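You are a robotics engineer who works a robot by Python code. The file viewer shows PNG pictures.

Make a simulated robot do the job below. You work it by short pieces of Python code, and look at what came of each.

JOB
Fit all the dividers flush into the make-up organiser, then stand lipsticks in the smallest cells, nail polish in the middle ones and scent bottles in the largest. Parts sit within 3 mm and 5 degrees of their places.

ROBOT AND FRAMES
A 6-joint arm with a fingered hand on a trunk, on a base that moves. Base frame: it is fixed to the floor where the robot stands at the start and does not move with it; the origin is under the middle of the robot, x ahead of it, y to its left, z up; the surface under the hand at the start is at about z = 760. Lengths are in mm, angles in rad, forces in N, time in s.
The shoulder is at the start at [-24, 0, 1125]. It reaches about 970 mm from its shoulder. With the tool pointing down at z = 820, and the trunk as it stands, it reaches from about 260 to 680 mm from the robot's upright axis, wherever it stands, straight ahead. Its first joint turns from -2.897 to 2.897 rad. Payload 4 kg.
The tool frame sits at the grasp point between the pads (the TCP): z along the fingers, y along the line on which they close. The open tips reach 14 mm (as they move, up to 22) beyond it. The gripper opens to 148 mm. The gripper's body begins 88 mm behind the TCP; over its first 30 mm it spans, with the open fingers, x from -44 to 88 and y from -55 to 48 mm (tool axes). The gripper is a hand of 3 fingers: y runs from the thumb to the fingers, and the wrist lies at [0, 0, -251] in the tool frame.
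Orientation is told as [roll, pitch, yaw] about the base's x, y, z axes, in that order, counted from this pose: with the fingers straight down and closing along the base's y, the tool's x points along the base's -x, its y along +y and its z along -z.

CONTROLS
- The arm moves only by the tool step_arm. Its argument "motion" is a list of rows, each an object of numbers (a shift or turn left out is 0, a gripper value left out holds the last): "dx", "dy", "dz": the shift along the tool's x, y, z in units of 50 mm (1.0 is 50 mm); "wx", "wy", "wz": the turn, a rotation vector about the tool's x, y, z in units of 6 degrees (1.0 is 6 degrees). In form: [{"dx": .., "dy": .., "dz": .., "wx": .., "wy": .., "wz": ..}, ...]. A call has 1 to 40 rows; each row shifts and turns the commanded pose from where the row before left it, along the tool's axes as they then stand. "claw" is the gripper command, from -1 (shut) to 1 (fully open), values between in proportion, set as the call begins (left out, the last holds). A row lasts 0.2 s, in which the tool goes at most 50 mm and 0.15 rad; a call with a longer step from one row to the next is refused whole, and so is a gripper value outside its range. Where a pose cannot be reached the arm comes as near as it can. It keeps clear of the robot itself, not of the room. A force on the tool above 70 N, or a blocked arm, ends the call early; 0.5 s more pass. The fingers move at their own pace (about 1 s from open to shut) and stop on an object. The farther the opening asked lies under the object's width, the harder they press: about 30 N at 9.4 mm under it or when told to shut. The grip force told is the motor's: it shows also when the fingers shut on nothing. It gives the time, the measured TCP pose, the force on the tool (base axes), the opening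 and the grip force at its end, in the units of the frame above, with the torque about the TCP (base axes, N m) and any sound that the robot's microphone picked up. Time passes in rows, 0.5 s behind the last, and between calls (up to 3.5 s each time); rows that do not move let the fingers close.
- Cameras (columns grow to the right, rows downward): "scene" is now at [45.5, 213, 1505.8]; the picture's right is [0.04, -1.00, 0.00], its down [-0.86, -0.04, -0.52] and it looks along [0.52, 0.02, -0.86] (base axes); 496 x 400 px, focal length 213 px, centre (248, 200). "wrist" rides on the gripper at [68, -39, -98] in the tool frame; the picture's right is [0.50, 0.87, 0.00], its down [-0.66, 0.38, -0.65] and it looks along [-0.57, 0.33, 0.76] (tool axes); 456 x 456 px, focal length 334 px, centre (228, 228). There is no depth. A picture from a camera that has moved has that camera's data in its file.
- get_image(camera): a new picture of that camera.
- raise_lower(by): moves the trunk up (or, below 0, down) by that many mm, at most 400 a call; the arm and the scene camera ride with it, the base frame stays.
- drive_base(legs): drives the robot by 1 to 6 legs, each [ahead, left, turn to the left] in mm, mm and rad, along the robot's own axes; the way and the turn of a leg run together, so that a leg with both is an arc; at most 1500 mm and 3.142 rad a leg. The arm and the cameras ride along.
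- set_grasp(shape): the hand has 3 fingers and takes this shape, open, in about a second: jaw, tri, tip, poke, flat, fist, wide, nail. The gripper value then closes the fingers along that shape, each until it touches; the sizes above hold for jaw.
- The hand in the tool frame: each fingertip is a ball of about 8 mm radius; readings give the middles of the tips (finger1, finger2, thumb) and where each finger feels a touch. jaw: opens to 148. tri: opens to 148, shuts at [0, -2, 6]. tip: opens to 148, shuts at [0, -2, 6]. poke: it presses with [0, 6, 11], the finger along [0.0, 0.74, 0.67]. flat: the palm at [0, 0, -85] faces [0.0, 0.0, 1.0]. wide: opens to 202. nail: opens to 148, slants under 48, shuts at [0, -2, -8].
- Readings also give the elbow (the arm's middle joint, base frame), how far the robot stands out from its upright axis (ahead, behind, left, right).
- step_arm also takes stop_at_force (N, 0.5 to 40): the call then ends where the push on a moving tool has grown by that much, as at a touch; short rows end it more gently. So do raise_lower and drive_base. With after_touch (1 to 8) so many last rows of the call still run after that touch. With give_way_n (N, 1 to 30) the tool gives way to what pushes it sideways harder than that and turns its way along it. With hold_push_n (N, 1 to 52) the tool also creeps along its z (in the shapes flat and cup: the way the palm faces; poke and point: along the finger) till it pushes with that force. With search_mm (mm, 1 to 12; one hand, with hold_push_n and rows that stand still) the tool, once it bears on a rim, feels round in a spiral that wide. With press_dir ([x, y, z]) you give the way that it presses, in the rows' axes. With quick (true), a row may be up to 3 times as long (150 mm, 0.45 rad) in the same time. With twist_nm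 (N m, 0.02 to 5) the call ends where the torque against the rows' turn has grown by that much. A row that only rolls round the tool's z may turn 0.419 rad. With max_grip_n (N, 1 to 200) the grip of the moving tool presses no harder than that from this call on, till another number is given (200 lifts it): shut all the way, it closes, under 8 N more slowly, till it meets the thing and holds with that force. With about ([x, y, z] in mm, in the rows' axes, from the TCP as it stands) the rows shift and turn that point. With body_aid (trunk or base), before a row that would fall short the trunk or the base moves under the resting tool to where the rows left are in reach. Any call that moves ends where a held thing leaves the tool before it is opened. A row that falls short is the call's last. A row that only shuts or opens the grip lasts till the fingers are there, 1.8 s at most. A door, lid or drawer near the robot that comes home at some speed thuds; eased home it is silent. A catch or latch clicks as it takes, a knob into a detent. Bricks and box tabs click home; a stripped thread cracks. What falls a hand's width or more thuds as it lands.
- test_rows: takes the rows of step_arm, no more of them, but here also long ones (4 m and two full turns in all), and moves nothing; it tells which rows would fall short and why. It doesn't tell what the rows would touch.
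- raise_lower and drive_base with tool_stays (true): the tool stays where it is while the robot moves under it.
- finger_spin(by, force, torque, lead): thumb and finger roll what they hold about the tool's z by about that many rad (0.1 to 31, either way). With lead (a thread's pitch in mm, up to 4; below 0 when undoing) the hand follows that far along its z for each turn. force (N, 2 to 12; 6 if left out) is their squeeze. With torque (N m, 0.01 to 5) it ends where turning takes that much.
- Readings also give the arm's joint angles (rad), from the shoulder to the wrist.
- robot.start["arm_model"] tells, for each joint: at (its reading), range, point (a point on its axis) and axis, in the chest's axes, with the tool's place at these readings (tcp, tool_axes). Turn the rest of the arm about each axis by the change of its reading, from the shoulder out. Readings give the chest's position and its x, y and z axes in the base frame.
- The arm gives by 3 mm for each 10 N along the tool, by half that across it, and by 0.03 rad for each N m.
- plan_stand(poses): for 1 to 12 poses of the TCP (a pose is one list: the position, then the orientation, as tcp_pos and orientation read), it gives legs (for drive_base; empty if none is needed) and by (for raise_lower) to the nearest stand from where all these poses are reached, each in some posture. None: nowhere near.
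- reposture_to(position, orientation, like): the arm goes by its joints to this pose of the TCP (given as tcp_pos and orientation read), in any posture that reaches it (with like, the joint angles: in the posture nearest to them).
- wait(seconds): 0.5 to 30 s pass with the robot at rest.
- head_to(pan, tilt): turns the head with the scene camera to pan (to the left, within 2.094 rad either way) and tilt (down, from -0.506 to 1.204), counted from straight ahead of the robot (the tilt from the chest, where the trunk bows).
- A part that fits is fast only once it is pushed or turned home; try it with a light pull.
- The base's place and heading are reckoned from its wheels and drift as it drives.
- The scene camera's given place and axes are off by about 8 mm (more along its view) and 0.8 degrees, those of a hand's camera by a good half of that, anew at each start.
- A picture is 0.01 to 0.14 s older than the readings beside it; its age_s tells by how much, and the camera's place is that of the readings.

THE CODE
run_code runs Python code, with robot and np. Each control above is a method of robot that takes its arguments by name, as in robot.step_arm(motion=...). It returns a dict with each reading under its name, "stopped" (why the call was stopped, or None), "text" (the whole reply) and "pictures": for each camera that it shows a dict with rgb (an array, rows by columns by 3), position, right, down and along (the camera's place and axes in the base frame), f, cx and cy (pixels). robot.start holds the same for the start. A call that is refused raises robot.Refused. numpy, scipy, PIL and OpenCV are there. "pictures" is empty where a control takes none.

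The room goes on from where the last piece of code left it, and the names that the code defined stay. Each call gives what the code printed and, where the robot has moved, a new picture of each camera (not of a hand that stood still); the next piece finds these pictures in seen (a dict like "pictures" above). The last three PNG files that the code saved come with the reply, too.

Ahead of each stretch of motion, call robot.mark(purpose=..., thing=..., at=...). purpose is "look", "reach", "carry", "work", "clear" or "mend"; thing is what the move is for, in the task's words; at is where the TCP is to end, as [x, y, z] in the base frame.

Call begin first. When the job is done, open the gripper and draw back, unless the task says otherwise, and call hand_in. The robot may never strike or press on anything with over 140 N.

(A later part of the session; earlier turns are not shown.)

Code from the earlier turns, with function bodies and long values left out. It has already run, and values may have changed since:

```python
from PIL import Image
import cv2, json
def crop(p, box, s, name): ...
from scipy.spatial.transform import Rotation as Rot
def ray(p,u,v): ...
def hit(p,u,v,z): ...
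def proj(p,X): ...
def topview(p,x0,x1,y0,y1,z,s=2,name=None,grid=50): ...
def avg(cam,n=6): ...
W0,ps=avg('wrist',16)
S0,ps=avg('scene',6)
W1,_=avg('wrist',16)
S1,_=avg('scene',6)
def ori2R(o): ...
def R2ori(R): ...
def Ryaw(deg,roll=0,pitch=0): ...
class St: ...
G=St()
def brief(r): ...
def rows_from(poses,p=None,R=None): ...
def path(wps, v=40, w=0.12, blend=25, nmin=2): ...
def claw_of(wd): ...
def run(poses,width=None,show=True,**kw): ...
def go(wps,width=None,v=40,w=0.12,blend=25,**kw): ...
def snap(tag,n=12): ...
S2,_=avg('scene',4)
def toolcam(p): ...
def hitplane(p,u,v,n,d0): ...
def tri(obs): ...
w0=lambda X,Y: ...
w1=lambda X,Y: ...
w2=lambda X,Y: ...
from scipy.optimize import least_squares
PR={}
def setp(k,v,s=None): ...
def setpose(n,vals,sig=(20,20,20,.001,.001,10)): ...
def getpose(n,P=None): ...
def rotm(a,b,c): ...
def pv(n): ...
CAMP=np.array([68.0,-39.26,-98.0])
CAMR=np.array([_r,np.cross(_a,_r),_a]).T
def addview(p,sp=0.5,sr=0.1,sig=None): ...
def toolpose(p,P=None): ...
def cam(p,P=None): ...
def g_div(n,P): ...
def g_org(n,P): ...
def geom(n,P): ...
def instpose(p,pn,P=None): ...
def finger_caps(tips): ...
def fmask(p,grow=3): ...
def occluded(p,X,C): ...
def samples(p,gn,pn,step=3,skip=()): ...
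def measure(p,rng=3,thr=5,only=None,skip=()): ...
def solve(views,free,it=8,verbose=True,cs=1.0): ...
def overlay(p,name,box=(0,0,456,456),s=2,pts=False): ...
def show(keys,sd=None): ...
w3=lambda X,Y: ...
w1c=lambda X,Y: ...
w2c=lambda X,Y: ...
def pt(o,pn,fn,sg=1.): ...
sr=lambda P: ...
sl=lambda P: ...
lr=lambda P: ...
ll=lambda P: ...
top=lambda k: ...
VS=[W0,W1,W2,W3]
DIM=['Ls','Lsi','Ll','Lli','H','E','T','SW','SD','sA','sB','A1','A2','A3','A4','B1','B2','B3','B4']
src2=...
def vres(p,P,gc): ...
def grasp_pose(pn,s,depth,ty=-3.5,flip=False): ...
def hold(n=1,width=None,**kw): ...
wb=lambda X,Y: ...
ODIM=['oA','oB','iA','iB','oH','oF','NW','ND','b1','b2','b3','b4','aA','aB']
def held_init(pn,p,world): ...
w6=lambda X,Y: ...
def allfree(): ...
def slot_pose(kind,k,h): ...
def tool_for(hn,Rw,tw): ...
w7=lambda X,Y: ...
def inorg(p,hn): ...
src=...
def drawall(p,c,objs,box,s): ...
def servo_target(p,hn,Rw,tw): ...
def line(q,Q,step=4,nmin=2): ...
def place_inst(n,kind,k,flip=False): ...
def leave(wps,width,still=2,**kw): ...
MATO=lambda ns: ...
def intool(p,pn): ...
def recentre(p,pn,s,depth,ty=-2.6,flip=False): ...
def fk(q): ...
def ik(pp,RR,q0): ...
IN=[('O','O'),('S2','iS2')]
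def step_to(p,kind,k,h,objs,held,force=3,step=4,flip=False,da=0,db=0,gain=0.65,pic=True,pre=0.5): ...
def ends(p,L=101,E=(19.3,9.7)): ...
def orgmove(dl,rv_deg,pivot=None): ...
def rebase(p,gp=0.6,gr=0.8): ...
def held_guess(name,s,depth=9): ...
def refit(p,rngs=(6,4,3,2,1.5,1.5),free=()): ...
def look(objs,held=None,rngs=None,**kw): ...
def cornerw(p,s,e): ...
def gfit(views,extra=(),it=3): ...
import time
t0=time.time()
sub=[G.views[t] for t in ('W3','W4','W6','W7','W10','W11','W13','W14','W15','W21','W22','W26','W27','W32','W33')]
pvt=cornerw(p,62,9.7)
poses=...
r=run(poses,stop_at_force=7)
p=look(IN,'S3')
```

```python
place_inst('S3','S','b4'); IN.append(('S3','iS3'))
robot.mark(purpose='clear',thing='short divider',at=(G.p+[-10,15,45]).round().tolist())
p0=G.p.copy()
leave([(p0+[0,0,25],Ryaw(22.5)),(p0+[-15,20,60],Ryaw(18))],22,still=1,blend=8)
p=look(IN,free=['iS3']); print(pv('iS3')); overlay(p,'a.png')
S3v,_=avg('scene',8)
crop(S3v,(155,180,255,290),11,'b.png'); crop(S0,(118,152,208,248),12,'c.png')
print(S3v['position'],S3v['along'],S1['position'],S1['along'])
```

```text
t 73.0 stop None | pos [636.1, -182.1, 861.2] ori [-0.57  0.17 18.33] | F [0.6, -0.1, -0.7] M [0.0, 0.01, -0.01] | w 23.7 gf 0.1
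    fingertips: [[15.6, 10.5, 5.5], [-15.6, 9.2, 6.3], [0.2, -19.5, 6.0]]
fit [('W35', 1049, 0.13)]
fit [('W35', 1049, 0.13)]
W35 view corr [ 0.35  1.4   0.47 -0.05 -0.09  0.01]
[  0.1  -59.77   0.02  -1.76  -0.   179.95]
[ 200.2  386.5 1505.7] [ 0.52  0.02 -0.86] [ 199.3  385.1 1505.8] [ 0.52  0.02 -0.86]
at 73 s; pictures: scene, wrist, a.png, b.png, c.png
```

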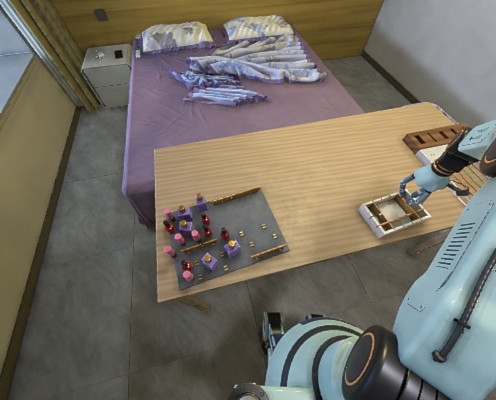

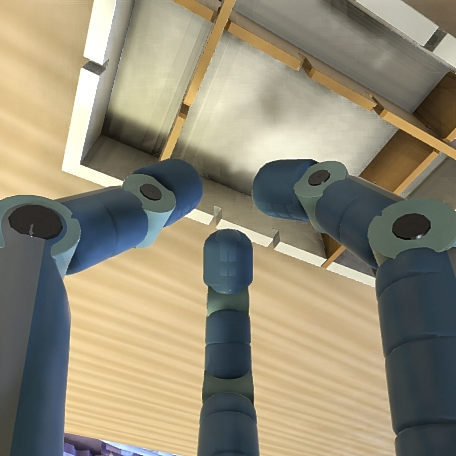

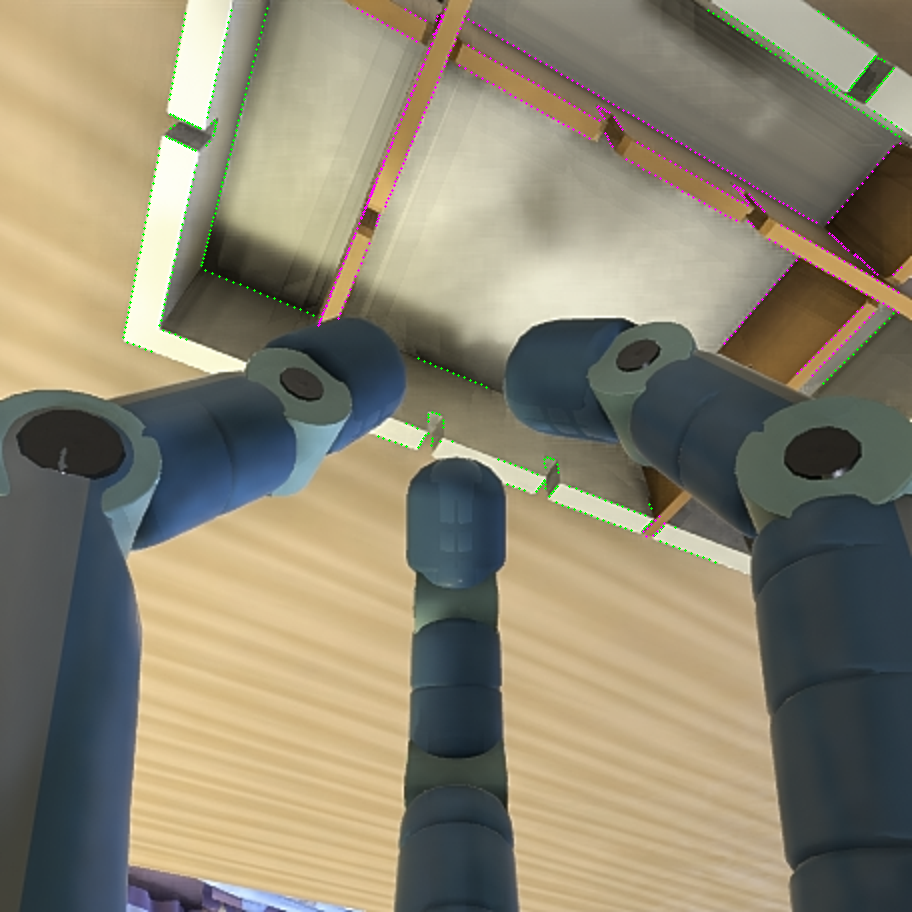

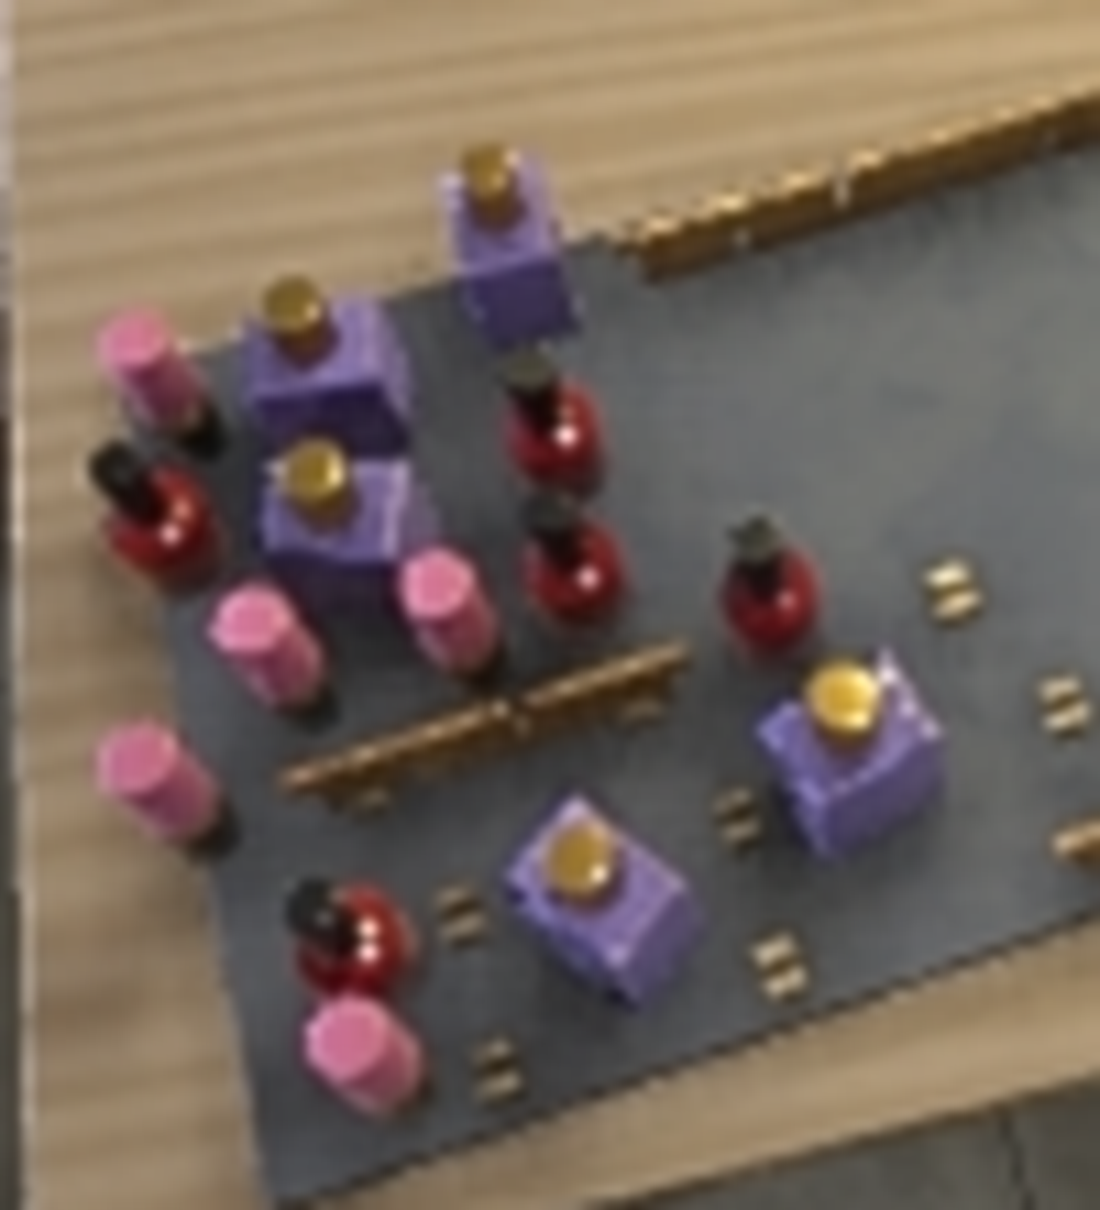

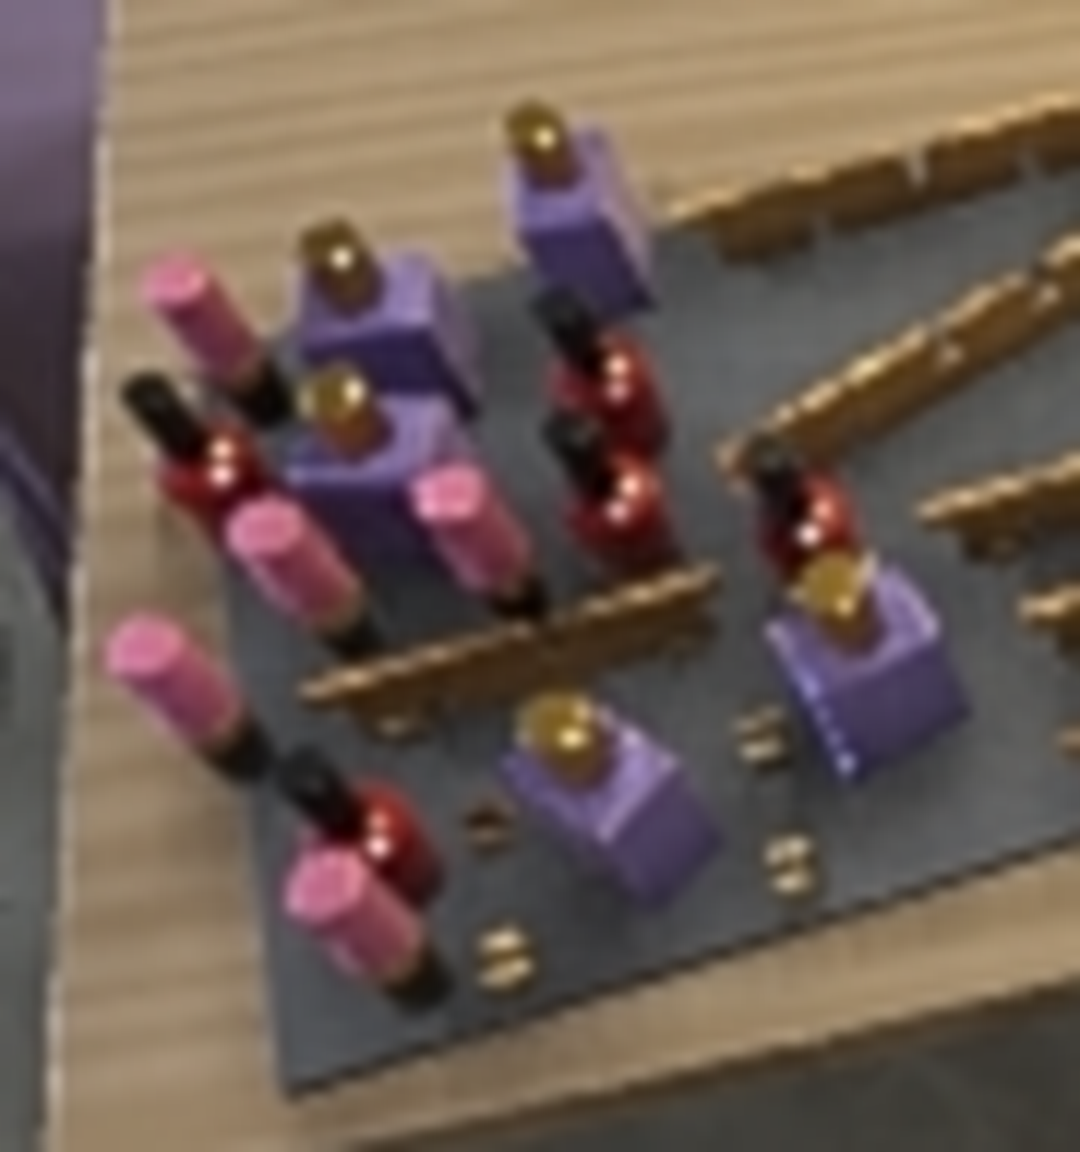

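```python
def wp(pn,x):
    R,t=getpose(pn); return R@np.array(x,float)+t
oc=[wp('O',[sa*66.4,sb*105.9,0]) for sa,sb in((-1,1),(1,1),(1,-1),(-1,-1))]
obs=[]
for X,(u,v) in zip(oc,[(413,648),(150,290),(678,103),(968,430)]): obs.append((1,X,(350+u/12,180+v/12)))
for X,(u,v) in zip(oc,[(398,630),(163,290),(752,112),(1008,418)]): obs.append((0,X,(300+u/14,150+v/14)))
for pn,L,a,b in(('mS1',65.8,(733,550),(990,473)),('mS2',65.8,(706,465),(962,392)),('mS3',65.8,(638,397),(890,326)),('mA',105.4,(505,362),(845,163)),('mB',105.4,(468,200),(850,98))):
    obs.append((0,wp(pn,[L,0,0]),(115+a[0]/8,145+a[1]/8))); obs.append((0,wp(pn,[-L,0,0]),(115+b[0]/8,145+b[1]/8)))
obs.append((1,wp('mB',[105.4,0,0]),(155+612/11,180+243/11)))
SB=dict(S1); SB['position']=(S1['position']+S3v['position']+S2['position'])/3
def scam(k,x):
    b=(S0,SB)[k]; Rc=np.array([b['right'],b['down'],b['along']]).T; Rc=Rc@Rot.from_rotvec(np.deg2rad(x[3:6])).as_matrix()
    return dict(position=b['position']+x[:3]+(x[6:9] if k==0 else 0),right=Rc[:,0],down=Rc[:,1],along=Rc[:,2],f=b['f'],cx=b['cx'],cy=b['cy'])
top0=dict(L1=(178,283),L2=(265,527),L3=(448,492),L4=(145,647),L5=(325,882),P1=(148,392),P2=(556,308),P3=(570,432),P4=(770,455),P5=(302,772),C1=(533,125),C2=(332,245),C3=(335,392),C4=(556,722),C5=(835,583),S4l=(303,692),S4r=(716,576))
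top1=dict(L1=(135,338),L2=(248,617),L3=(438,578),L4=(137,757),L5=(348,1035),P1=(112,462),P2=(528,370),P3=(552,515),P4=(755,535),P5=(315,903),C1=(488,165),C2=(293,303),C3=(313,468),C4=(578,858),C5=(843,695),S4l=(282,782),S4r=(688,652))
X,e=tri([(cam(W0),425.6,322),(cam(W1),435.6,223)]); print('C1 top',X,e)
obs.append((0,X,(118+533/12,152+125/12))); obs.append((1,X,(155+488/11,180+165/11)))
f=lambda x:np.r_[np.concatenate([(proj(scam(k,x),X)-uv)/0.4 for k,X,uv in obs]),x[:3]/8,x[3:6]/0.8,(x[6:9]-[-2,0.4,0])/1.5]
sol=least_squares(f,np.zeros(9)); SX=sol.x; print(SX,np.abs(sol.fun*0.4).round(1))
c0,c1=scam(0,SX),scam(1,SX)
T={}
for k in top0:
    X,e=tri([(c0,118+top0[k][0]/12,152+top0[k][1]/12),(c1,155+top1[k][0]/11,180+top1[k][1]/11)]); T[k]=X; print(k,X,e)
print('P4',tri([(cam(W0),448,251.4),(c1,155+755/11,180+535/11)]),'P2',tri([(cam(W0),451,291),(c1,155+528/11,180+370/11)]))
```

```text
C1 top [609.26 594.09 850.41] [[0.2, 0.0], [-0.3, -0.0]]
[-11.47   4.15  13.7    0.46   0.04   0.08  -0.45  -1.45   0.25] [0.2 0.1 0.3 0.3 0.3 0.  0.5 0.1 0.4 0.2 0.  0.2 0.3 0.  0.2 0.6 0.  0.2 0.7 0.5 0.  0.2 0.  0.5 0.1 0.2 0.1 0.2 0.1 0.1 0.  0.4 0.9 0.1 0.1 0.7 0.
 0.1 0.5 0.4 0.7 0.7 0.6 0.2 0.7 0.2 0.  0.  0.4 0.5 0.1]
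L1 [546.45 699.97 840.27] [[-0.1, 0.0], [0.1, -0.0]]
L2 [451.01 640.96 841.01] [[-0.1, 0.1], [0.1, -0.1]]
L3 [464.05 583.98 845.5 ] [[0.0, -0.1], [-0.0, 0.1]]
L4 [405.14 663.3  843.04] [[-0.2, 0.1], [0.2, -0.2]]
L5 [328.33 584.06 845.98] [[-0.3, 0.2], [0.3, -0.2]]
P1 [502.5  696.74 838.68] [[-0.2, 0.1], [0.2, -0.1]]
P2 [536.82 567.24 846.47] [[0.0, -0.0], [-0.0, 0.1]]
P3 [487.15 551.28 846.15] [[-0.1, 0.1], [0.2, -0.1]]
P4 [486.43 488.48 838.22] [[-0.1, 0.0], [0.1, -0.1]]
P5 [363.93 601.26 845.2 ] [[-0.1, 0.1], [0.1, -0.1]]
C1 [611.9  592.12 850.69] [[0.1, -0.1], [-0.1, 0.1]]
C2 [556.57 646.72 850.29] [[-0.1, 0.1], [0.1, -0.1]]
C3 [497.66 628.36 849.86] [[-0.0, 0.0], [0.0, -0.0]]
C4 [377.34 525.34 856.44] [[-0.2, 0.1], [0.2, -0.2]]
C5 [431.39 454.6  850.48] [[-0.2, 0.2], [0.2, -0.2]]
S4l [410.32 630.74 807.91] [[-0.1, 0.1], [0.1, -0.1]]
S4r [459.79 510.16 805.01] [[-0.2, 0.1], [0.2, -0.2]]
P4 (array([483.16, 487.91, 842.88]), [[-0.4, 0.5], [0.0, 0.3]]) P2 (array([537.38, 567.64, 844.18]), [[-0.3, 0.4], [-0.0, 0.2]])
at 73 s; pictures: none, as the robot has not moved
```

```python
Rm,tm=getpose('cam'); Rc=CAMR@Rm
TC=dict(position=CAMP+tm,right=Rc[:,0],down=Rc[:,1],along=Rc[:,2],f=334.3,cx=228,cy=228)
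data=[(31,(119,179.5),(3,217),(355.5,162),(452,220)),(28.3,(126,183.5),(8,218),(346,166.5),(441,221)),(19,(150,191.5),(35.5,222),(319,177.5),(411.5,226.5)),(15.5,(160,195.5),(52,226),(308,181),(397,228.5)),(8,(182.5,205),(81,233),(286.5,195.5),(370,239))]
e1=np.array([.866,.5,0])
for r_,td,tm_,fd,fm in data:
    a=hitplane(TC,*td,[1,0,0],8.3); b=hitplane(TC,*tm_,[1,0,0],9.6); c=hitplane(TC,*fd,[.5,-.866,0],8.3); d_=hitplane(TC,*fm,[.5,-.866,0],9.6)
    print(r_,'distal',np.array([-a[1],a[2],c@e1,c[2]]),'mid',np.array([-b[1],b[2],d_@e1,d_[2]]))
HT=dict(L=843.5,P=844,C=851,S=805)
POS={}
for k in top0:
    a=hit(c0,118+top0[k][0]/12,152+top0[k][1]/12,HT[k[0]]); b=hit(c1,155+top1[k][0]/11,180+top1[k][1]/11,HT[k[0]])
    POS[k]=(0.35*a+0.65*b); print(k,POS[k],(a-b)[:2])
cs=lambda X,Y,z:hit(c1,155+X/11,180+Y/11,z)
for z in (822,828):
  print(z,[cs(*q,z)[:2] for q in ((578,795),(505,880),(618,965),(692,890))],[cs(*q,z)[:2] for q in ((888,650),(757,730),(815,800),(942,735))])
print(tri([(cam(W0),260+793/5,110+962/5),(cam(W1),230+972/5,980/5)]),tri([(cam(W0),260+730/5,110+833/5),(cam(W1),230+890/5,863/5)]),tri([(cam(W0),260+724/5,110+1022/5),(cam(W1),230+877/5,1098/5)]),tri([(cam(W0),260+868/5,110+960/5),(cam(W1),230+1075/5,993/5)]))
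```

```text
31 distal [ 40.17 -14.84  46.32 -10.09] mid [ 56.75 -43.3   56.06 -43.43]
28.3 distal [ 38.06 -15.23  43.53 -10.22] mid [ 55.94 -43.11  54.36 -42.72]
19 distal [ 31.13 -14.08  35.54  -9.75] mid [ 51.43 -41.6   49.22 -41.42]
15.5 distal [ 28.06 -13.88  32.23  -9.09] mid [ 48.39 -41.06  46.62 -40.55]
8 distal [ 20.83 -13.65  24.91 -11.44] mid [ 42.72 -40.04  40.85 -40.73]
L1 [544.43 698.26 843.5 ] [-0.33 -1.14]
L2 [449.75 639.91 843.5 ] [ 0.11 -1.21]
L3 [465.09 584.68 843.5 ] [0.04 0.84]
L4 [404.79 663.22 843.5 ] [ 0.96 -1.12]
L5 [328.83 585.19 843.5 ] [ 1.94 -0.65]
P1 [499.46 694.01 844.  ] [-0.11 -2.28]
P2 [538.35 568.07 844.  ] [0.16 0.91]
P3 [488.12 552.13 844.  ] [ 1.62 -0.26]
P4 [483.37 487.19 844.  ] [-0.79 -1.84]
P5 [364.25 601.83 844.  ] [ 0.87 -0.22]
C1 [611.81 591.9  851.  ] [-1.07  0.48]
C2 [556.02 646.46 851.  ] [ 0.52 -0.66]
C3 [497.02 627.87 851.  ] [-0.13 -0.4 ]
C4 [379.15 527.11 851.  ] [2.5 0.4]
C5 [430.91 454.73 851.  ] [ 1.63 -1.44]
S4l [411.34 632.07 805.  ] [1.36 0.07]
S4r [459.6  510.33 805.  ] [ 1.39 -1.04]
822 [array([405.63, 535.69]), array([378.98, 553.67]), array([355.78, 516.68]), array([378.54, 497.69])] [array([456.17, 445.21]), array([428.42, 483.55]), array([407.33, 463.69]), array([429.41, 426.53])]
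828 [array([403.76, 534.43]), array([377.34, 552.26]), array([354.34, 515.59]), array([376.9 , 496.77])] [array([453.87, 444.73]), array([426.36, 482.75]), array([405.45, 463.06]), array([427.33, 426.21])]
(array([592.76, 567.52, 829.58]), [[-0.6, -0.1], [0.7, 0.0]]) (array([592.12, 570.67, 770.72]), [[-0.3, -0.0], [0.4, -0.0]]) (array([634.3 , 585.19, 822.73]), [[-0.6, -0.1], [0.8, 0.0]]) (array([583.89, 601.54, 821.84]), [[-0.2, -0.0], [0.2, 0.0]])
at 73 s; pictures: none, as the robot has not moved
```

```python
MZ=769.2
YAWC=dict(C1=15.,C2=112.,C3=88.,C4=56.,C5=122.)   # heading of the long side
# check the headings on the scene picture
DIMI=dict(Lr=10,Lh=74.5,Pr=14.5,Pb=45,Pc=6.8,Ph=75,Ca=21.5,Cb=15,Cz=55,Cc=9,Ch=82)
ITEM={k:dict(p=np.array([v[0],v[1],MZ]),yaw=YAWC.get(k,0.)) for k,v in POS.items() if k[0]!='S'}
def sd_cyl(X,c,r,z0,z1):
    a=np.linalg.norm(X[...,:2]-c[:2],axis=-1)-r; b=np.abs(X[...,2]-(z0+z1)/2)-(z1-z0)/2
    return np.minimum(np.maximum(a,b),0)+np.hypot(np.maximum(a,0),np.maximum(b,0))
def sd_box(X,c,h,yaw):
    q=np.abs((X-c)@rotm(0,0,yaw))-h
    return np.minimum(q.max(-1),0)+np.linalg.norm(np.maximum(q,0),axis=-1)
def sd_item(X,k,it):
    c=it['p']; z=c[2]; D=DIMI
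    if k[0]=='L': return sd_cyl(X,c,D['Lr'],z,z+D['Lh'])
    if k[0]=='P': return np.minimum(sd_cyl(X,c,D['Pr'],z,z+D['Pb']),sd_cyl(X,c,D['Pc'],z,z+D['Ph']))
    return np.minimum(sd_box(X,c+[0,0,D['Cz']/2],np.array([D['Ca'],D['Cb'],D['Cz']/2]),it['yaw']),sd_cyl(X,c,D['Cc'],z,z+D['Ch']))
def hand_spheres(r):
    P=[];Rr=[]
    for e in np.array([[.866,.5,0],[-.866,.5,0],[0,-1,0]]):
        ch=[(r,6,8.5),(r+6,-2,9.8),(r+13,-12.5,9.8),(42+0.62*(r-8),-42,10.8),(38,-90,11)]
        for (a,b,c),(a2,b2,c2) in zip(ch[:-1],ch[1:]):
            for s in np.linspace(0,1,max(int(np.hypot(a2-a,b2-b)/3),2),endpoint=False):
                P.append(e*(a+(a2-a)*s)+[0,0,b+(b2-b)*s]); Rr.append(c+(c2-c)*s)
    P+=[[0,0,-130],[72,-42,-108]]; Rr+=[48,24]
    return np.array(P,float),np.array(Rr,float)
def clearance(pos,R,r,items,up=(0,),skip=()):
    P,Rr=hand_spheres(r); X=np.concatenate([pos+P@R.T+[0,0,u] for u in up]); Rr=np.tile(Rr,len(up))
    d={k:float((sd_item(X,k,it)-Rr).min()) for k,it in items.items() if k not in skip and np.linalg.norm(it['p'][:2]-pos[:2])<140}
    k=min(d,key=d.get) if d else None
    return (d[k],k) if d else (99,None)
cS4=(POS['S4l']+POS['S4r'])/2
setpose('mS4',[cS4[0],cS4[1],804.8,0,0,112.3],(5,5,1,0.5,.001,2))
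res=[]
for flip in (0,1):
  for pit in (0,-10,10,-20,20):
    for s in range(-50,52,2):
        tg,Rg=grasp_pose('mS4',s,8,ty=-2.8,flip=flip); Rg=Rg@Rot.from_rotvec([0,np.deg2rad(pit),0]).as_matrix()
        c=min(clearance(tg,Rg,r_,ITEM,up=(0,5,10,20,30,45)) for r_ in (9,19))
        res.append((round(c[0],1),c[1],flip,pit,s))
for flip in (0,1):
  for pit in (0,-10,10,-20,20):
    print(flip,pit,sorted([x for x in res if x[2]==flip and x[3]==pit],reverse=True)[:4])
def draw_items(rgb,c,box,s,items):
    im=np.array(Image.fromarray(rgb).crop(box).resize(((box[2]-box[0])*s,(box[3]-box[1])*s),Image.BICUBIC)); D=DIMI
    def poly(X,col): cv2.polylines(im,[((proj(c,X)-box[:2])*s).astype(np.int32)],True,col,1)
    a=np.linspace(0,2*np.pi,24); ring=lambda p,r,z:np.stack([p[0]+r*np.cos(a),p[1]+r*np.sin(a),p[2]+z+0*a],1)
    for k,it in items.items():
        p=it['p']
        if (p+[0,0,80]-c['position'])@c['along']<40: continue
        if k[0]=='L': poly(ring(p,D['Lr'],D['Lh']),(0,255,0)); poly(ring(p,D['Lr'],0),(0,255,255))
        elif k[0]=='P': poly(ring(p,D['Pc'],D['Ph']),(0,255,0)); poly(ring(p,D['Pr'],0),(0,255,255)); poly(ring(p,D['Pr'],D['Pb']),(255,255,0))
        else:
            poly(ring(p,D['Cc'],D['Ch']),(0,255,0))
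            for z,col in((0,(0,255,255)),(D['Cz'],(255,255,0))): poly(p+np.array([[i*D['Ca'],j*D['Cb'],z] for i,j in((1,1),(1,-1),(-1,-1),(-1,1))])@rotm(0,0,it['yaw']).T,col)
    return im
Image.fromarray(draw_items(S3v['rgb'],c1,(155,180,255,290),11,ITEM)).save('a.png')
```

```text
0 0 [(-1.1, 'P3', 0, 0, -4), (-1.4, 'P3', 0, 0, -6), (-1.5, 'P3', 0, 0, -12), (-1.6, 'P3', 0, 0, -8)]
0 -10 [(-0.6, 'L3', 0, -10, -12), (-0.7, 'P3', 0, -10, -10), (-1.2, 'P3', 0, -10, -8), (-1.4, 'L3', 0, -10, -14)]
0 10 [(-2.3, 'P3', 0, 10, 4), (-2.4, 'P3', 0, 10, 6), (-2.6, 'P3', 0, 10, -10), (-2.8, 'P3', 0, 10, 2)]
0 -20 [(-1.5, 'L2', 0, -20, -12), (-1.6, 'L3', 0, -20, -14), (-2.4, 'L3', 0, -20, -16), (-2.8, 'L2', 0, -20, -10)]
0 20 [(-2.9, 'P3', 0, 20, 20), (-3.3, 'P3', 0, 20, 18), (-3.4, 'P3', 0, 20, 16), (-3.6, 'L3', 0, 20, 22)]
1 0 [(7.4, 'L2', 1, 0, 30), (6.3, 'L3', 1, 0, 28), (5.4, 'L2', 1, 0, 32), (4.3, 'L3', 1, 0, 26)]
1 -10 [(6.2, 'L2', 1, -10, 36), (5.5, 'L3', 1, -10, 34), (4.3, 'L2', 1, -10, 38), (3.6, 'L3', 1, -10, 32)]
1 10 [(5.2, 'L3', 1, 10, 24), (3.9, 'L2', 1, 10, 26), (3.2, 'L3', 1, 10, 22), (2.0, 'L2', 1, 10, 28)]
1 -20 [(3.2, 'L3', 1, -20, 40), (3.0, 'L2', 1, -20, 42), (1.4, 'L3', 1, -20, 38), (1.2, 'L2', 1, -20, 44)]
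1 20 [(1.6, 'L2', 1, 20, 20), (0.5, 'L3', 1, 20, 18), (-0.2, 'L2', 1, 20, 22), (-1.3, 'L3', 1, 20, 16)]
at 73 s; pictures: a.png
```

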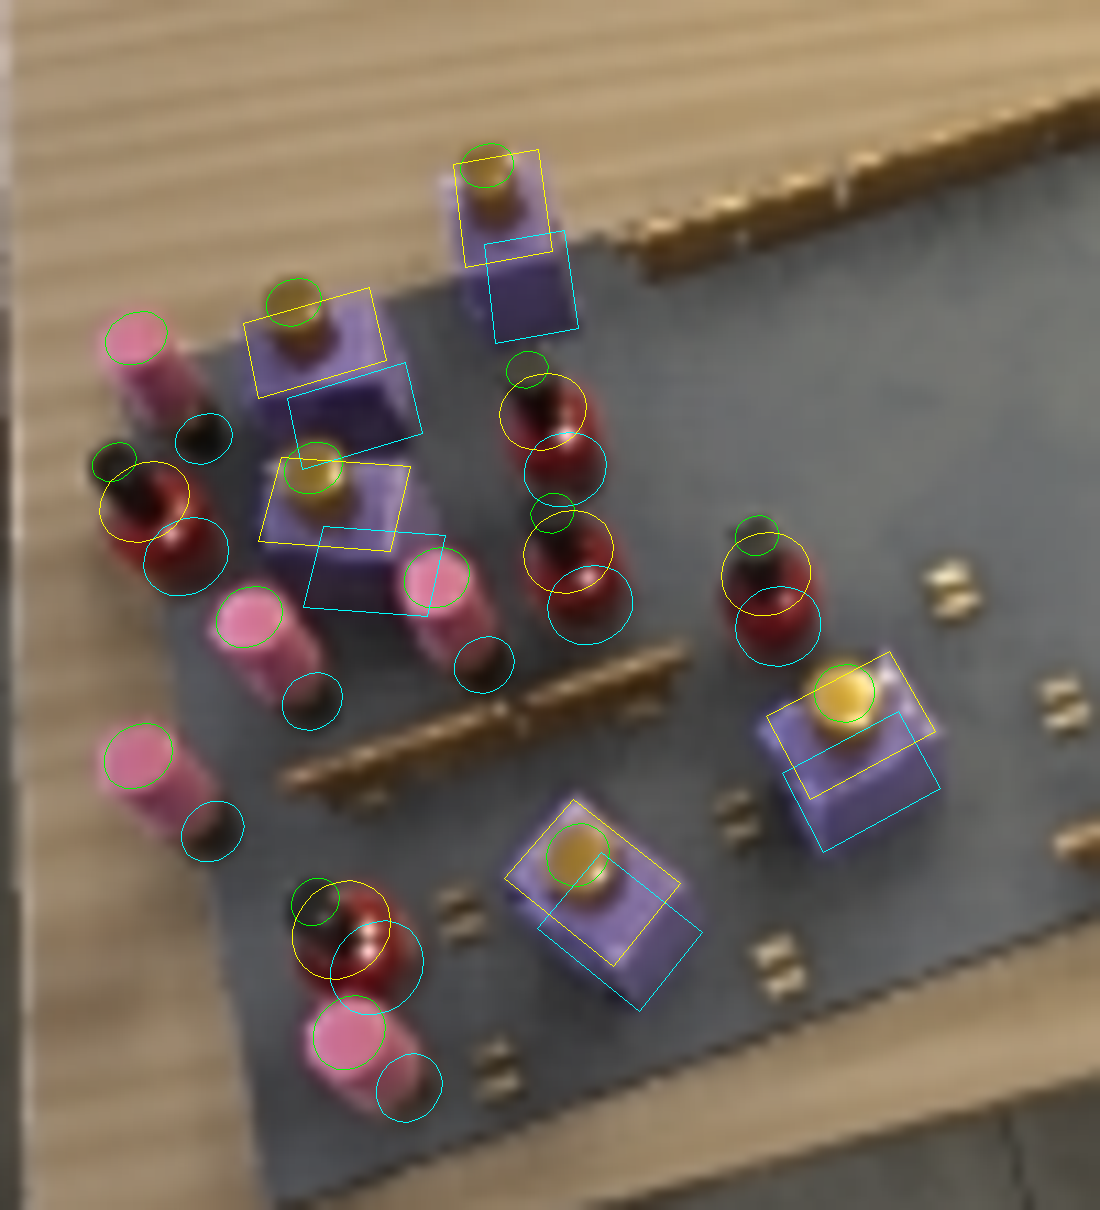

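```python
rebase(p)
tg,Rg=grasp_pose('mS4',30,7,ty=-4,flip=True); print(tg)
robot.mark(purpose='reach',thing='short divider among the bottles',at=tg.round().tolist())
go([([600,-60,900],Ryaw(30)),([520,260,945],Ryaw(68)),([455,505,950],Ryaw(100))],width=27,v=45,blend=40)
p=look(MATO(['S4']),free=['mS4']); print(pv('mS4'))
Image.fromarray(draw_items(p['rgb'],cam(p),(0,0,456,456),2,ITEM)).save('a.png'); crop(p,(0,0,456,456),2,'b.png')
```

```text
[420.39 597.44 803.8 ]
t 77.9 stop None | pos [458.1, 504.3, 953.4] ori [ 0.17 -0.23 99.81] | F [-0.1, -0.3, -0.1] M [0.04, 0.02, 0.01] | w 27.7 gf 0.0
    fingertips: [[17.9, 11.3, 6.5], [-18.8, 10.9, 4.8], [0.6, -21.8, 5.6]]
fit [('W36', 105, 0.22)]
fit [('W36', 105, 0.22)]
W36 view corr [-0.03  0.02  0.02  0.04 -0.1   0.  ]
[437.67 570.06 804.74   2.78   0.   112.45]
at 78 s; pictures: scene, wrist, a.png, b.png
```

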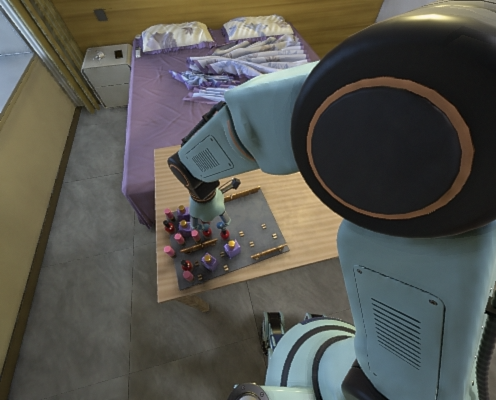

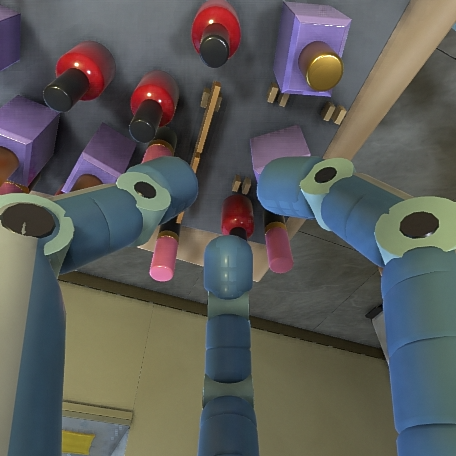

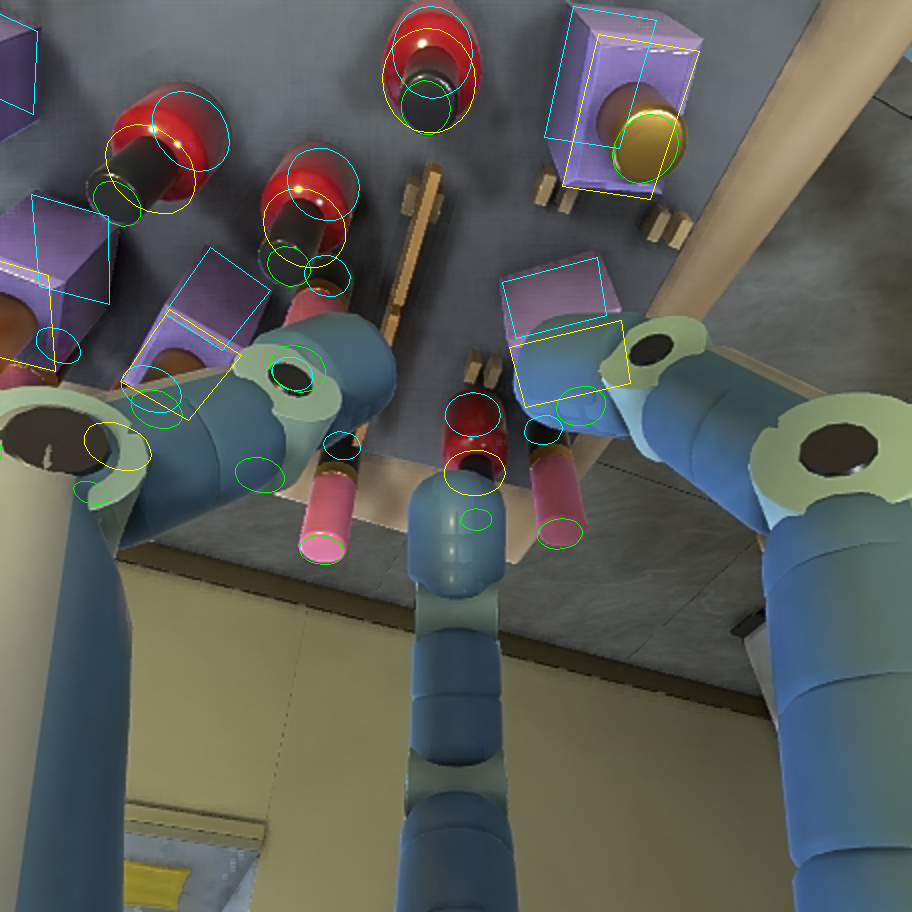

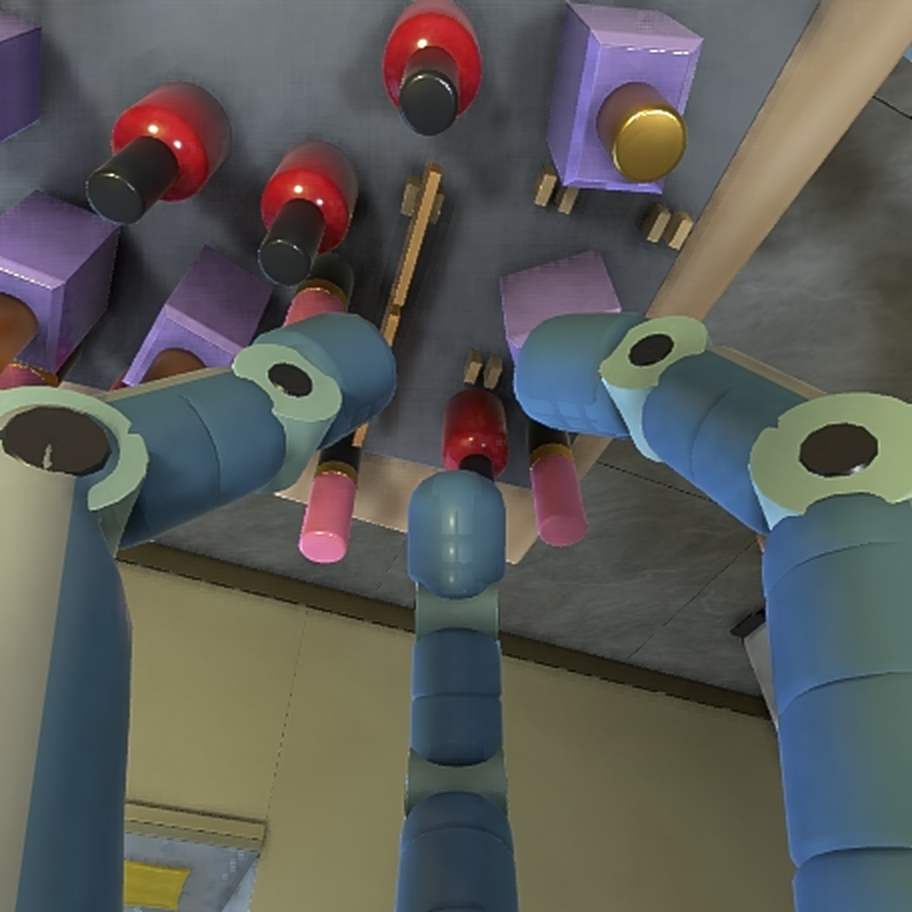

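```python
src3=r'''
for k,v in dict(Lr=10.5,Lh=74,Pr=15,Pb=36,Ps=43,Pc=8,Ph=75,Ca=22,Cb=15.5,Cz=55,Cc=10,Ch=82).items():
    if k not in PR: setp(k,v,2)
IDIM=['Lr','Lh','Pr','Pc','Ph','Ca','Cb','Cz','Cc','Ch']
def cyls_of(k,P):
    if k=='L': return [(P['Lr'],0,P['Lh'])]
    if k=='P': return [(P['Pr'],0,P['Pb']+3),(P['Pc'],P['Ps'],P['Ph'])]
    return [(P['Cc'],P['Cz'],P['Ch'])]
def g_item(gn,P):
    k,phi,dist=gn.split('|'); phi=float(phi); dist=float(dist); E_=[]; tg=[]; B=[]
    a=np.linspace(0,2*np.pi,13)+phi
    def ring(r,z,tag):
        r=r*1.022
        for i in range(12): E_.append([[r*np.cos(a[i]),r*np.sin(a[i]),z],[r*np.cos(a[i+1]),r*np.sin(a[i+1]),z]]); tg.append(tag)
    def sil(r,z0,z1,r0):
        h=np.arccos(min(r0/max(dist,1e-3),1))
        for s in(-1,1): E_.append([[r*np.cos(phi+s*h),r*np.sin(phi+s*h),z] for z in(z0,z1)]); tg.append('sil')
    if k=='L': ring(P['Lr']-0.3,P['Lh'],'top'); sil(P['Lr'],30,P['Lh']-2,10.5); sil(P['Lr'],2,18,10.5); ring(P['Lr'],0.3,'base')
    elif k=='P': ring(P['Pc']-0.3,P['Ph'],'top'); sil(P['Pc'],P['Ps']+2,P['Ph']-2,8); sil(P['Pr'],5,P['Pb']-3,15)
    else:
        ring(P['Cc']-0.3,P['Ch'],'top'); sil(P['Cc'],P['Cz']+2,P['Ch']-2,10); A,Bq,Z=P['Ca'],P['Cb'],P['Cz']
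        c=[(A,Bq),(A,-Bq),(-A,-Bq),(-A,Bq)]
        for i in range(4):
            p0,p1=np.array(c[i]),np.array(c[(i+1)%4]); d_=(p1-p0)/np.linalg.norm(p1-p0)*2; f=1-0.35/np.abs(p0)
            for z in(0.35,Z-0.35): E_.append([[*((p0+d_)*f),z],[*((p1-d_)*f),z]]); tg.append('box')
            E_.append([[*(p0*f),2],[*(p0*f),Z-2]]); tg.append('box')
        B.append([[-A+.5,-Bq+.5,0.5],[A-.5,Bq-.5,Z-.5]])
    return np.array(E_),np.array(B).reshape(-1,2,3),tg
def geom(n,P): return g_item(n,P) if '|' in n else (g_org(n,P) if n=='O' else g_div(n,P))
def occluded(p,X,C):
    occ=np.zeros(len(X),bool)
    for gn,pn in p['objs']+p.get('occ',[]):
        R,t=instpose(p,pn); B=geom(gn,PR)[1]; x=(X-t)@R; c=(C-t)@R; dd=c-x; dd/=np.linalg.norm(dd,axis=1)[:,None]; dd[np.abs(dd)<1e-9]=1e-9
        if len(B):
            t0=(B[None,:,0]+0.05-x[:,None])/dd[:,None]; t1=(B[None,:,1]-0.05-x[:,None])/dd[:,None]
            lo=np.minimum(t0,t1).max(2); hi=np.maximum(t0,t1).min(2); occ|=((hi>lo)&(hi>0)).any(1)
        if '|' in gn:
            for r,z0,z1 in cyls_of(gn[0],PR):
                r=r-0.7; A=(dd[:,:2]**2).sum(1); b=(x[:,:2]*dd[:,:2]).sum(1); cc=(x[:,:2]**2).sum(1)-r*r; D=b*b-A*cc; s=np.sqrt(np.maximum(D,0))
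                ta,tb=(z0+.1-x[:,2])/dd[:,2],(z1-.1-x[:,2])/dd[:,2]
                lo=np.maximum((-b-s)/A,np.minimum(ta,tb)); hi=np.minimum((-b+s)/A,np.maximum(ta,tb)); occ|=(D>0)&(hi>lo)&(hi>0)
    return occ
_measure1=measure
def measure(p,rng=3,thr=5,only=None,skip=()):
    c=cam(p)['position']; new=[]
    for gn,pn in p['objs']:
        if gn[0] in 'LPC':
            R,t=instpose(p,pn); x=(c-t)@R; p['meas'].pop((gn,pn),None); gn='%s|%.4f|%.1f'%(gn[0],np.arctan2(x[1],x[0]),np.hypot(x[0],x[1]))
        new.append((gn,pn))
    p['objs']=new; _measure1(p,rng,thr,only,skip)
'''
src=src.replace("    al=[samples(p,gn,pn,1.0)[2:] for gn,pn in p['objs']]\n","")
exec(src); exec(src2); exec(src3); open('fit.py','w').write(src+src2+src3)
for k,it in ITEM.items(): setpose('m'+k,[*it['p'],0,0,it['yaw']],(3,3,.001,.001,.001,6 if k[0]=='C' else .001))
ONMAT=list(ITEM)
def IO(ks=None): return [(k[0]+'|0|100','m'+k) for k in (ONMAT if ks is None else ks)]
def sync_items():
    for k in ONMAT: ITEM[k]=dict(p=pv('m'+k)[:3],yaw=PR['m'+k+'.rz'])
    for k in DIMI: DIMI[k]=PR[k]
    DIMI['Pb']=PR['Ps']
p36=p; p36['objs']=MATO(['S4'])+IO()
setpose('mS4',[436.5,570.5,804.8,0,0,112.35],(5,5,0.3,0.2,.001,1))
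rebase(p)
tg,Rg=grasp_pose('mS4',30,7,ty=-4,flip=True)
go([(tg+[0,0,78],Rg)],v=30)
G.n+=1; p=snap('W%d'%G.n); addview(p); p['objs']=MATO(['S4'])+IO(); VS.append(p); G.v=p
fr=['mS4']+['m'+k for k in ONMAT]
for rng,ex in ((6,[]),(4,IDIM),(3,IDIM),(2,IDIM),(1.5,IDIM)):
    for v in (p36,p): measure(v,rng)
    sd=solve([p36,p],fr+ex+['v'+p36['tag'],'v'+p['tag']],it=3,cs=2 if rng>2 else 1)
show(IDIM,sd); print(pv('mS4'),pv('v'+p['tag']),pv('v'+p36['tag']))
for k in ONMAT: print(k,pv('m'+k)[[0,1,5]],(pv('m'+k)[:2]-POS[k][:2]),round(sd['m'+k+'.x'],2))
overlay(p,'a.png'); overlay(p36,'b.png',(0,0,400,300),3)
```

```text
t 79.7 stop None | pos [421.6, 595.7, 884.8] ori [  0.4   -0.29 112.13] | F [0.7, 0.2, -0.1] M [-0.03, 0.0, 0.02] | w 28.3 gf 0.0
    fingertips: [[18.9, 11.4, 6.0], [-18.8, 10.9, 4.8], [0.6, -21.8, 5.6]]
fit [('W36', 816, 0.59), ('W37', 972, 0.43)]
fit [('W36', 823, 0.37), ('W37', 987, 0.34)]
fit [('W36', 833, 0.22), ('W37', 1026, 0.27)]
fit [('W36', 831, 0.19), ('W37', 1042, 0.2)]
fit [('W36', 825, 0.19), ('W37', 1022, 0.19)]
{'Lr': (11.23, 0.04), 'Lh': (73.1, 0.43), 'Pr': (15.94, 0.09), 'Pc': (8.19, 0.05), 'Ph': (74.92, 0.59), 'Ca': (22.52, 0.05), 'Cb': (16.97, 0.04), 'Cz': (53.86, 0.23), 'Cc': (10.25, 0.03), 'Ch': (83.26, 0.23)}
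[437.22 570.51 804.74  -0.12   0.   112.44] [ 0.03  0.38 -0.85 -0.01 -0.11 -0.05] [ 0.09 -0.15  0.47  0.02  0.03  0.04]
L1 [545.93 700.39   0.  ] [1.5  2.14] 0.5
L2 [448.98 638.75   0.  ] [-0.77 -1.16] 0.38
L3 [464.02 583.64   0.  ] [-1.07 -1.04] 0.36
L4 [404.46 662.84   0.  ] [-0.33 -0.37] 0.46
L5 [327.69 583.6    0.  ] [-1.14 -1.59] 0.61
P1 [499.27 694.01   0.  ] [-0.19 -0.  ] 0.41
P2 [539.33 567.37   0.  ] [ 0.97 -0.7 ] 0.38
P3 [489.54 551.75   0.  ] [ 1.41 -0.38] 0.36
P4 [482.98 486.18   0.  ] [-0.39 -1.01] 0.38
P5 [362.86 601.02   0.  ] [-1.39 -0.81] 0.63
C1 [610.79 591.13  15.68] [-1.02 -0.76] 0.49
C2 [555.34 646.29 104.28] [-0.69 -0.17] 0.39
C3 [495.99 627.09  92.09] [-1.03 -0.78] 0.36
C4 [379.8  525.45  58.03] [ 0.64 -1.66] 0.41
C5 [430.77 453.14 125.8 ] [-0.14 -1.59] 0.4
at 80 s; pictures: scene, wrist, a.png, b.png
```

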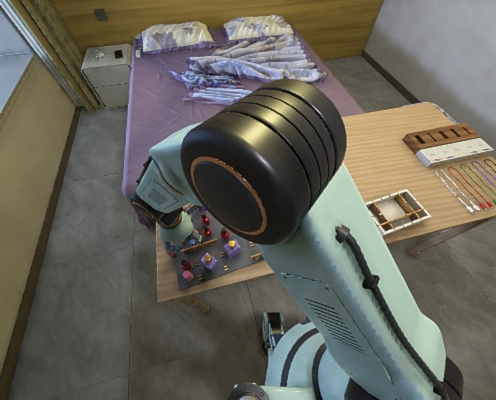

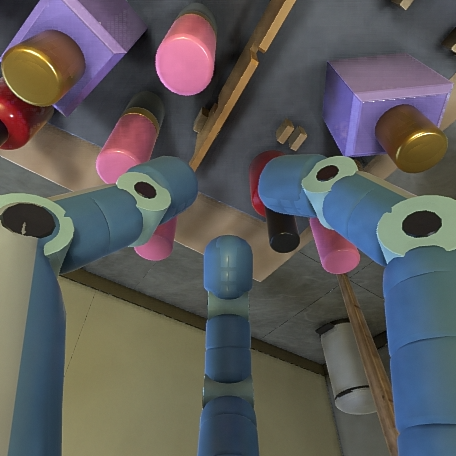

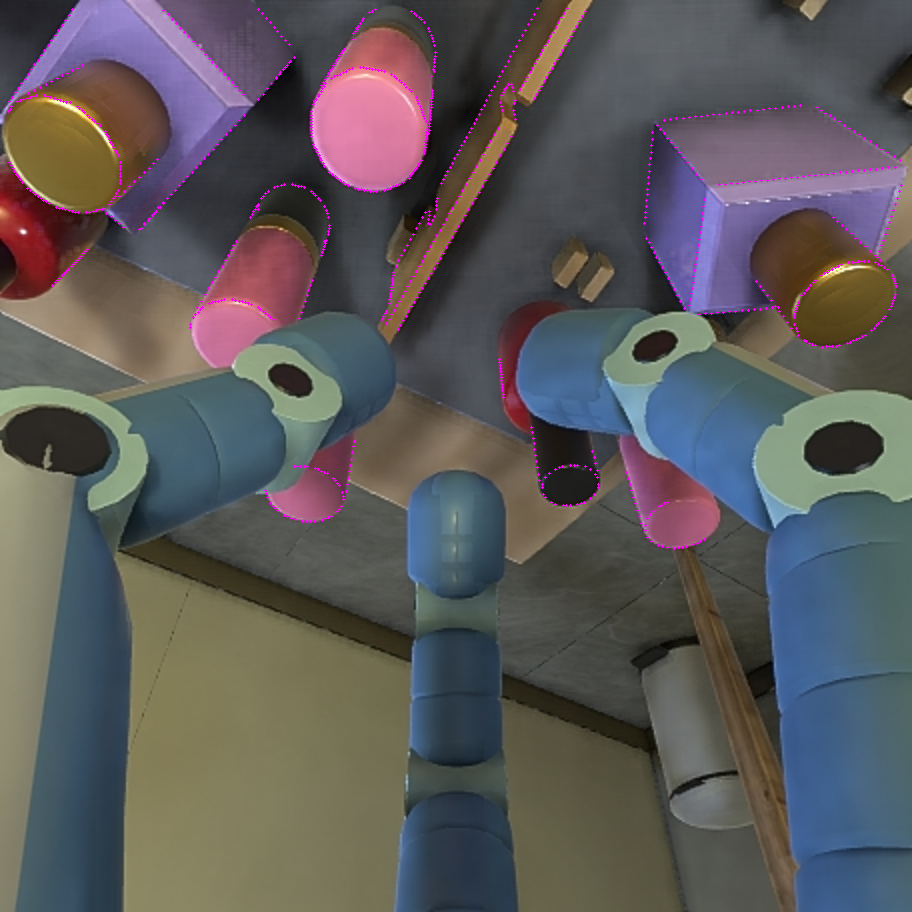

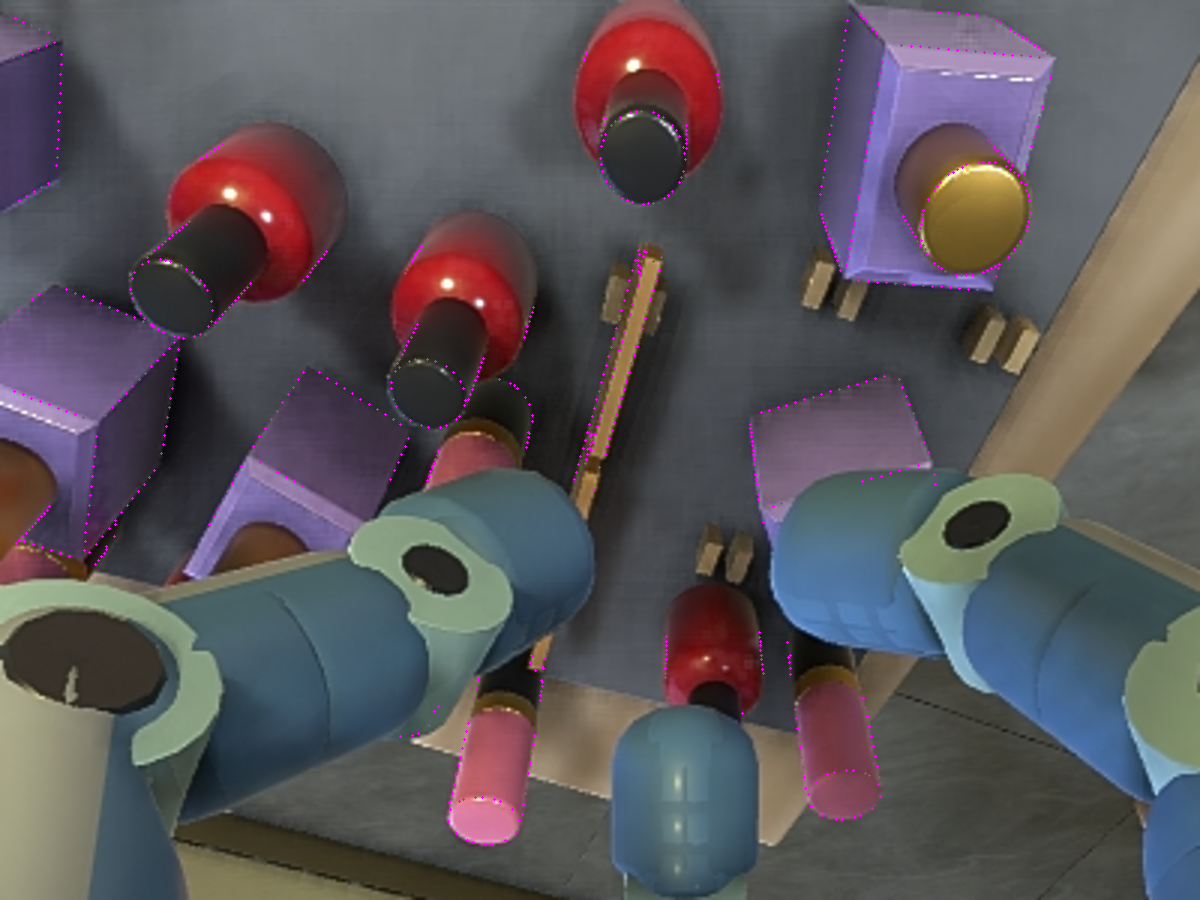

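```python
sync_items()
best=[]
for s in np.arange(24,35,0.5):
    tg,Rg=grasp_pose('mS4',s,7,ty=-4,flip=True)
    best.append((min(clearance(tg,Rg,r_,ITEM,up=(0,5,10,20,30,45)) for r_ in (9,22)),s))
print(max(best)); sS4=max(best)[1]
tg,Rg=grasp_pose('mS4',sS4,7,ty=-4,flip=True)
R,t=toolpose(p); print(t-G.p)
rebase(p,0.8,0.8)
run(path([(tg+[0,0,55],Rg),(tg+[0,0,22],Rg)],v=14,blend=5),stop_at_force=2.5)
p=look(MATO(['S4'])+IO()); print(intool(p,'mS4'),clearance(toolpose(p)[1],toolpose(p)[0],22,ITEM,up=(0,-10,-22)))
overlay(p,'a.png')
```

```text
((6.4611302207704995, 'L3'), np.float64(30.0))
[-0.2  -0.68  2.38]
t 82.7 stop None | pos [423.9, 598.9, 826.5] ori [  0.     0.29 112.53] | F [-0.5, -0.2, 0.5] M [0.05, -0.02, -0.03] | w 28.3 gf 0.0
    fingertips: [[18.9, 11.4, 6.0], [-18.8, 10.9, 4.8], [0.6, -21.8, 5.6]]
fit [('W38', 997, 0.25)]
fit [('W38', 997, 0.25)]
W38 view corr [-0.65 -0.1   0.   -0.16 -0.12 -0.05]
(array([31.17, -2.9 , 20.81]), np.float64(-179.95996292200184)) (5.648641331912694, 'L2')
at 83 s; pictures: scene, wrist, a.png
```

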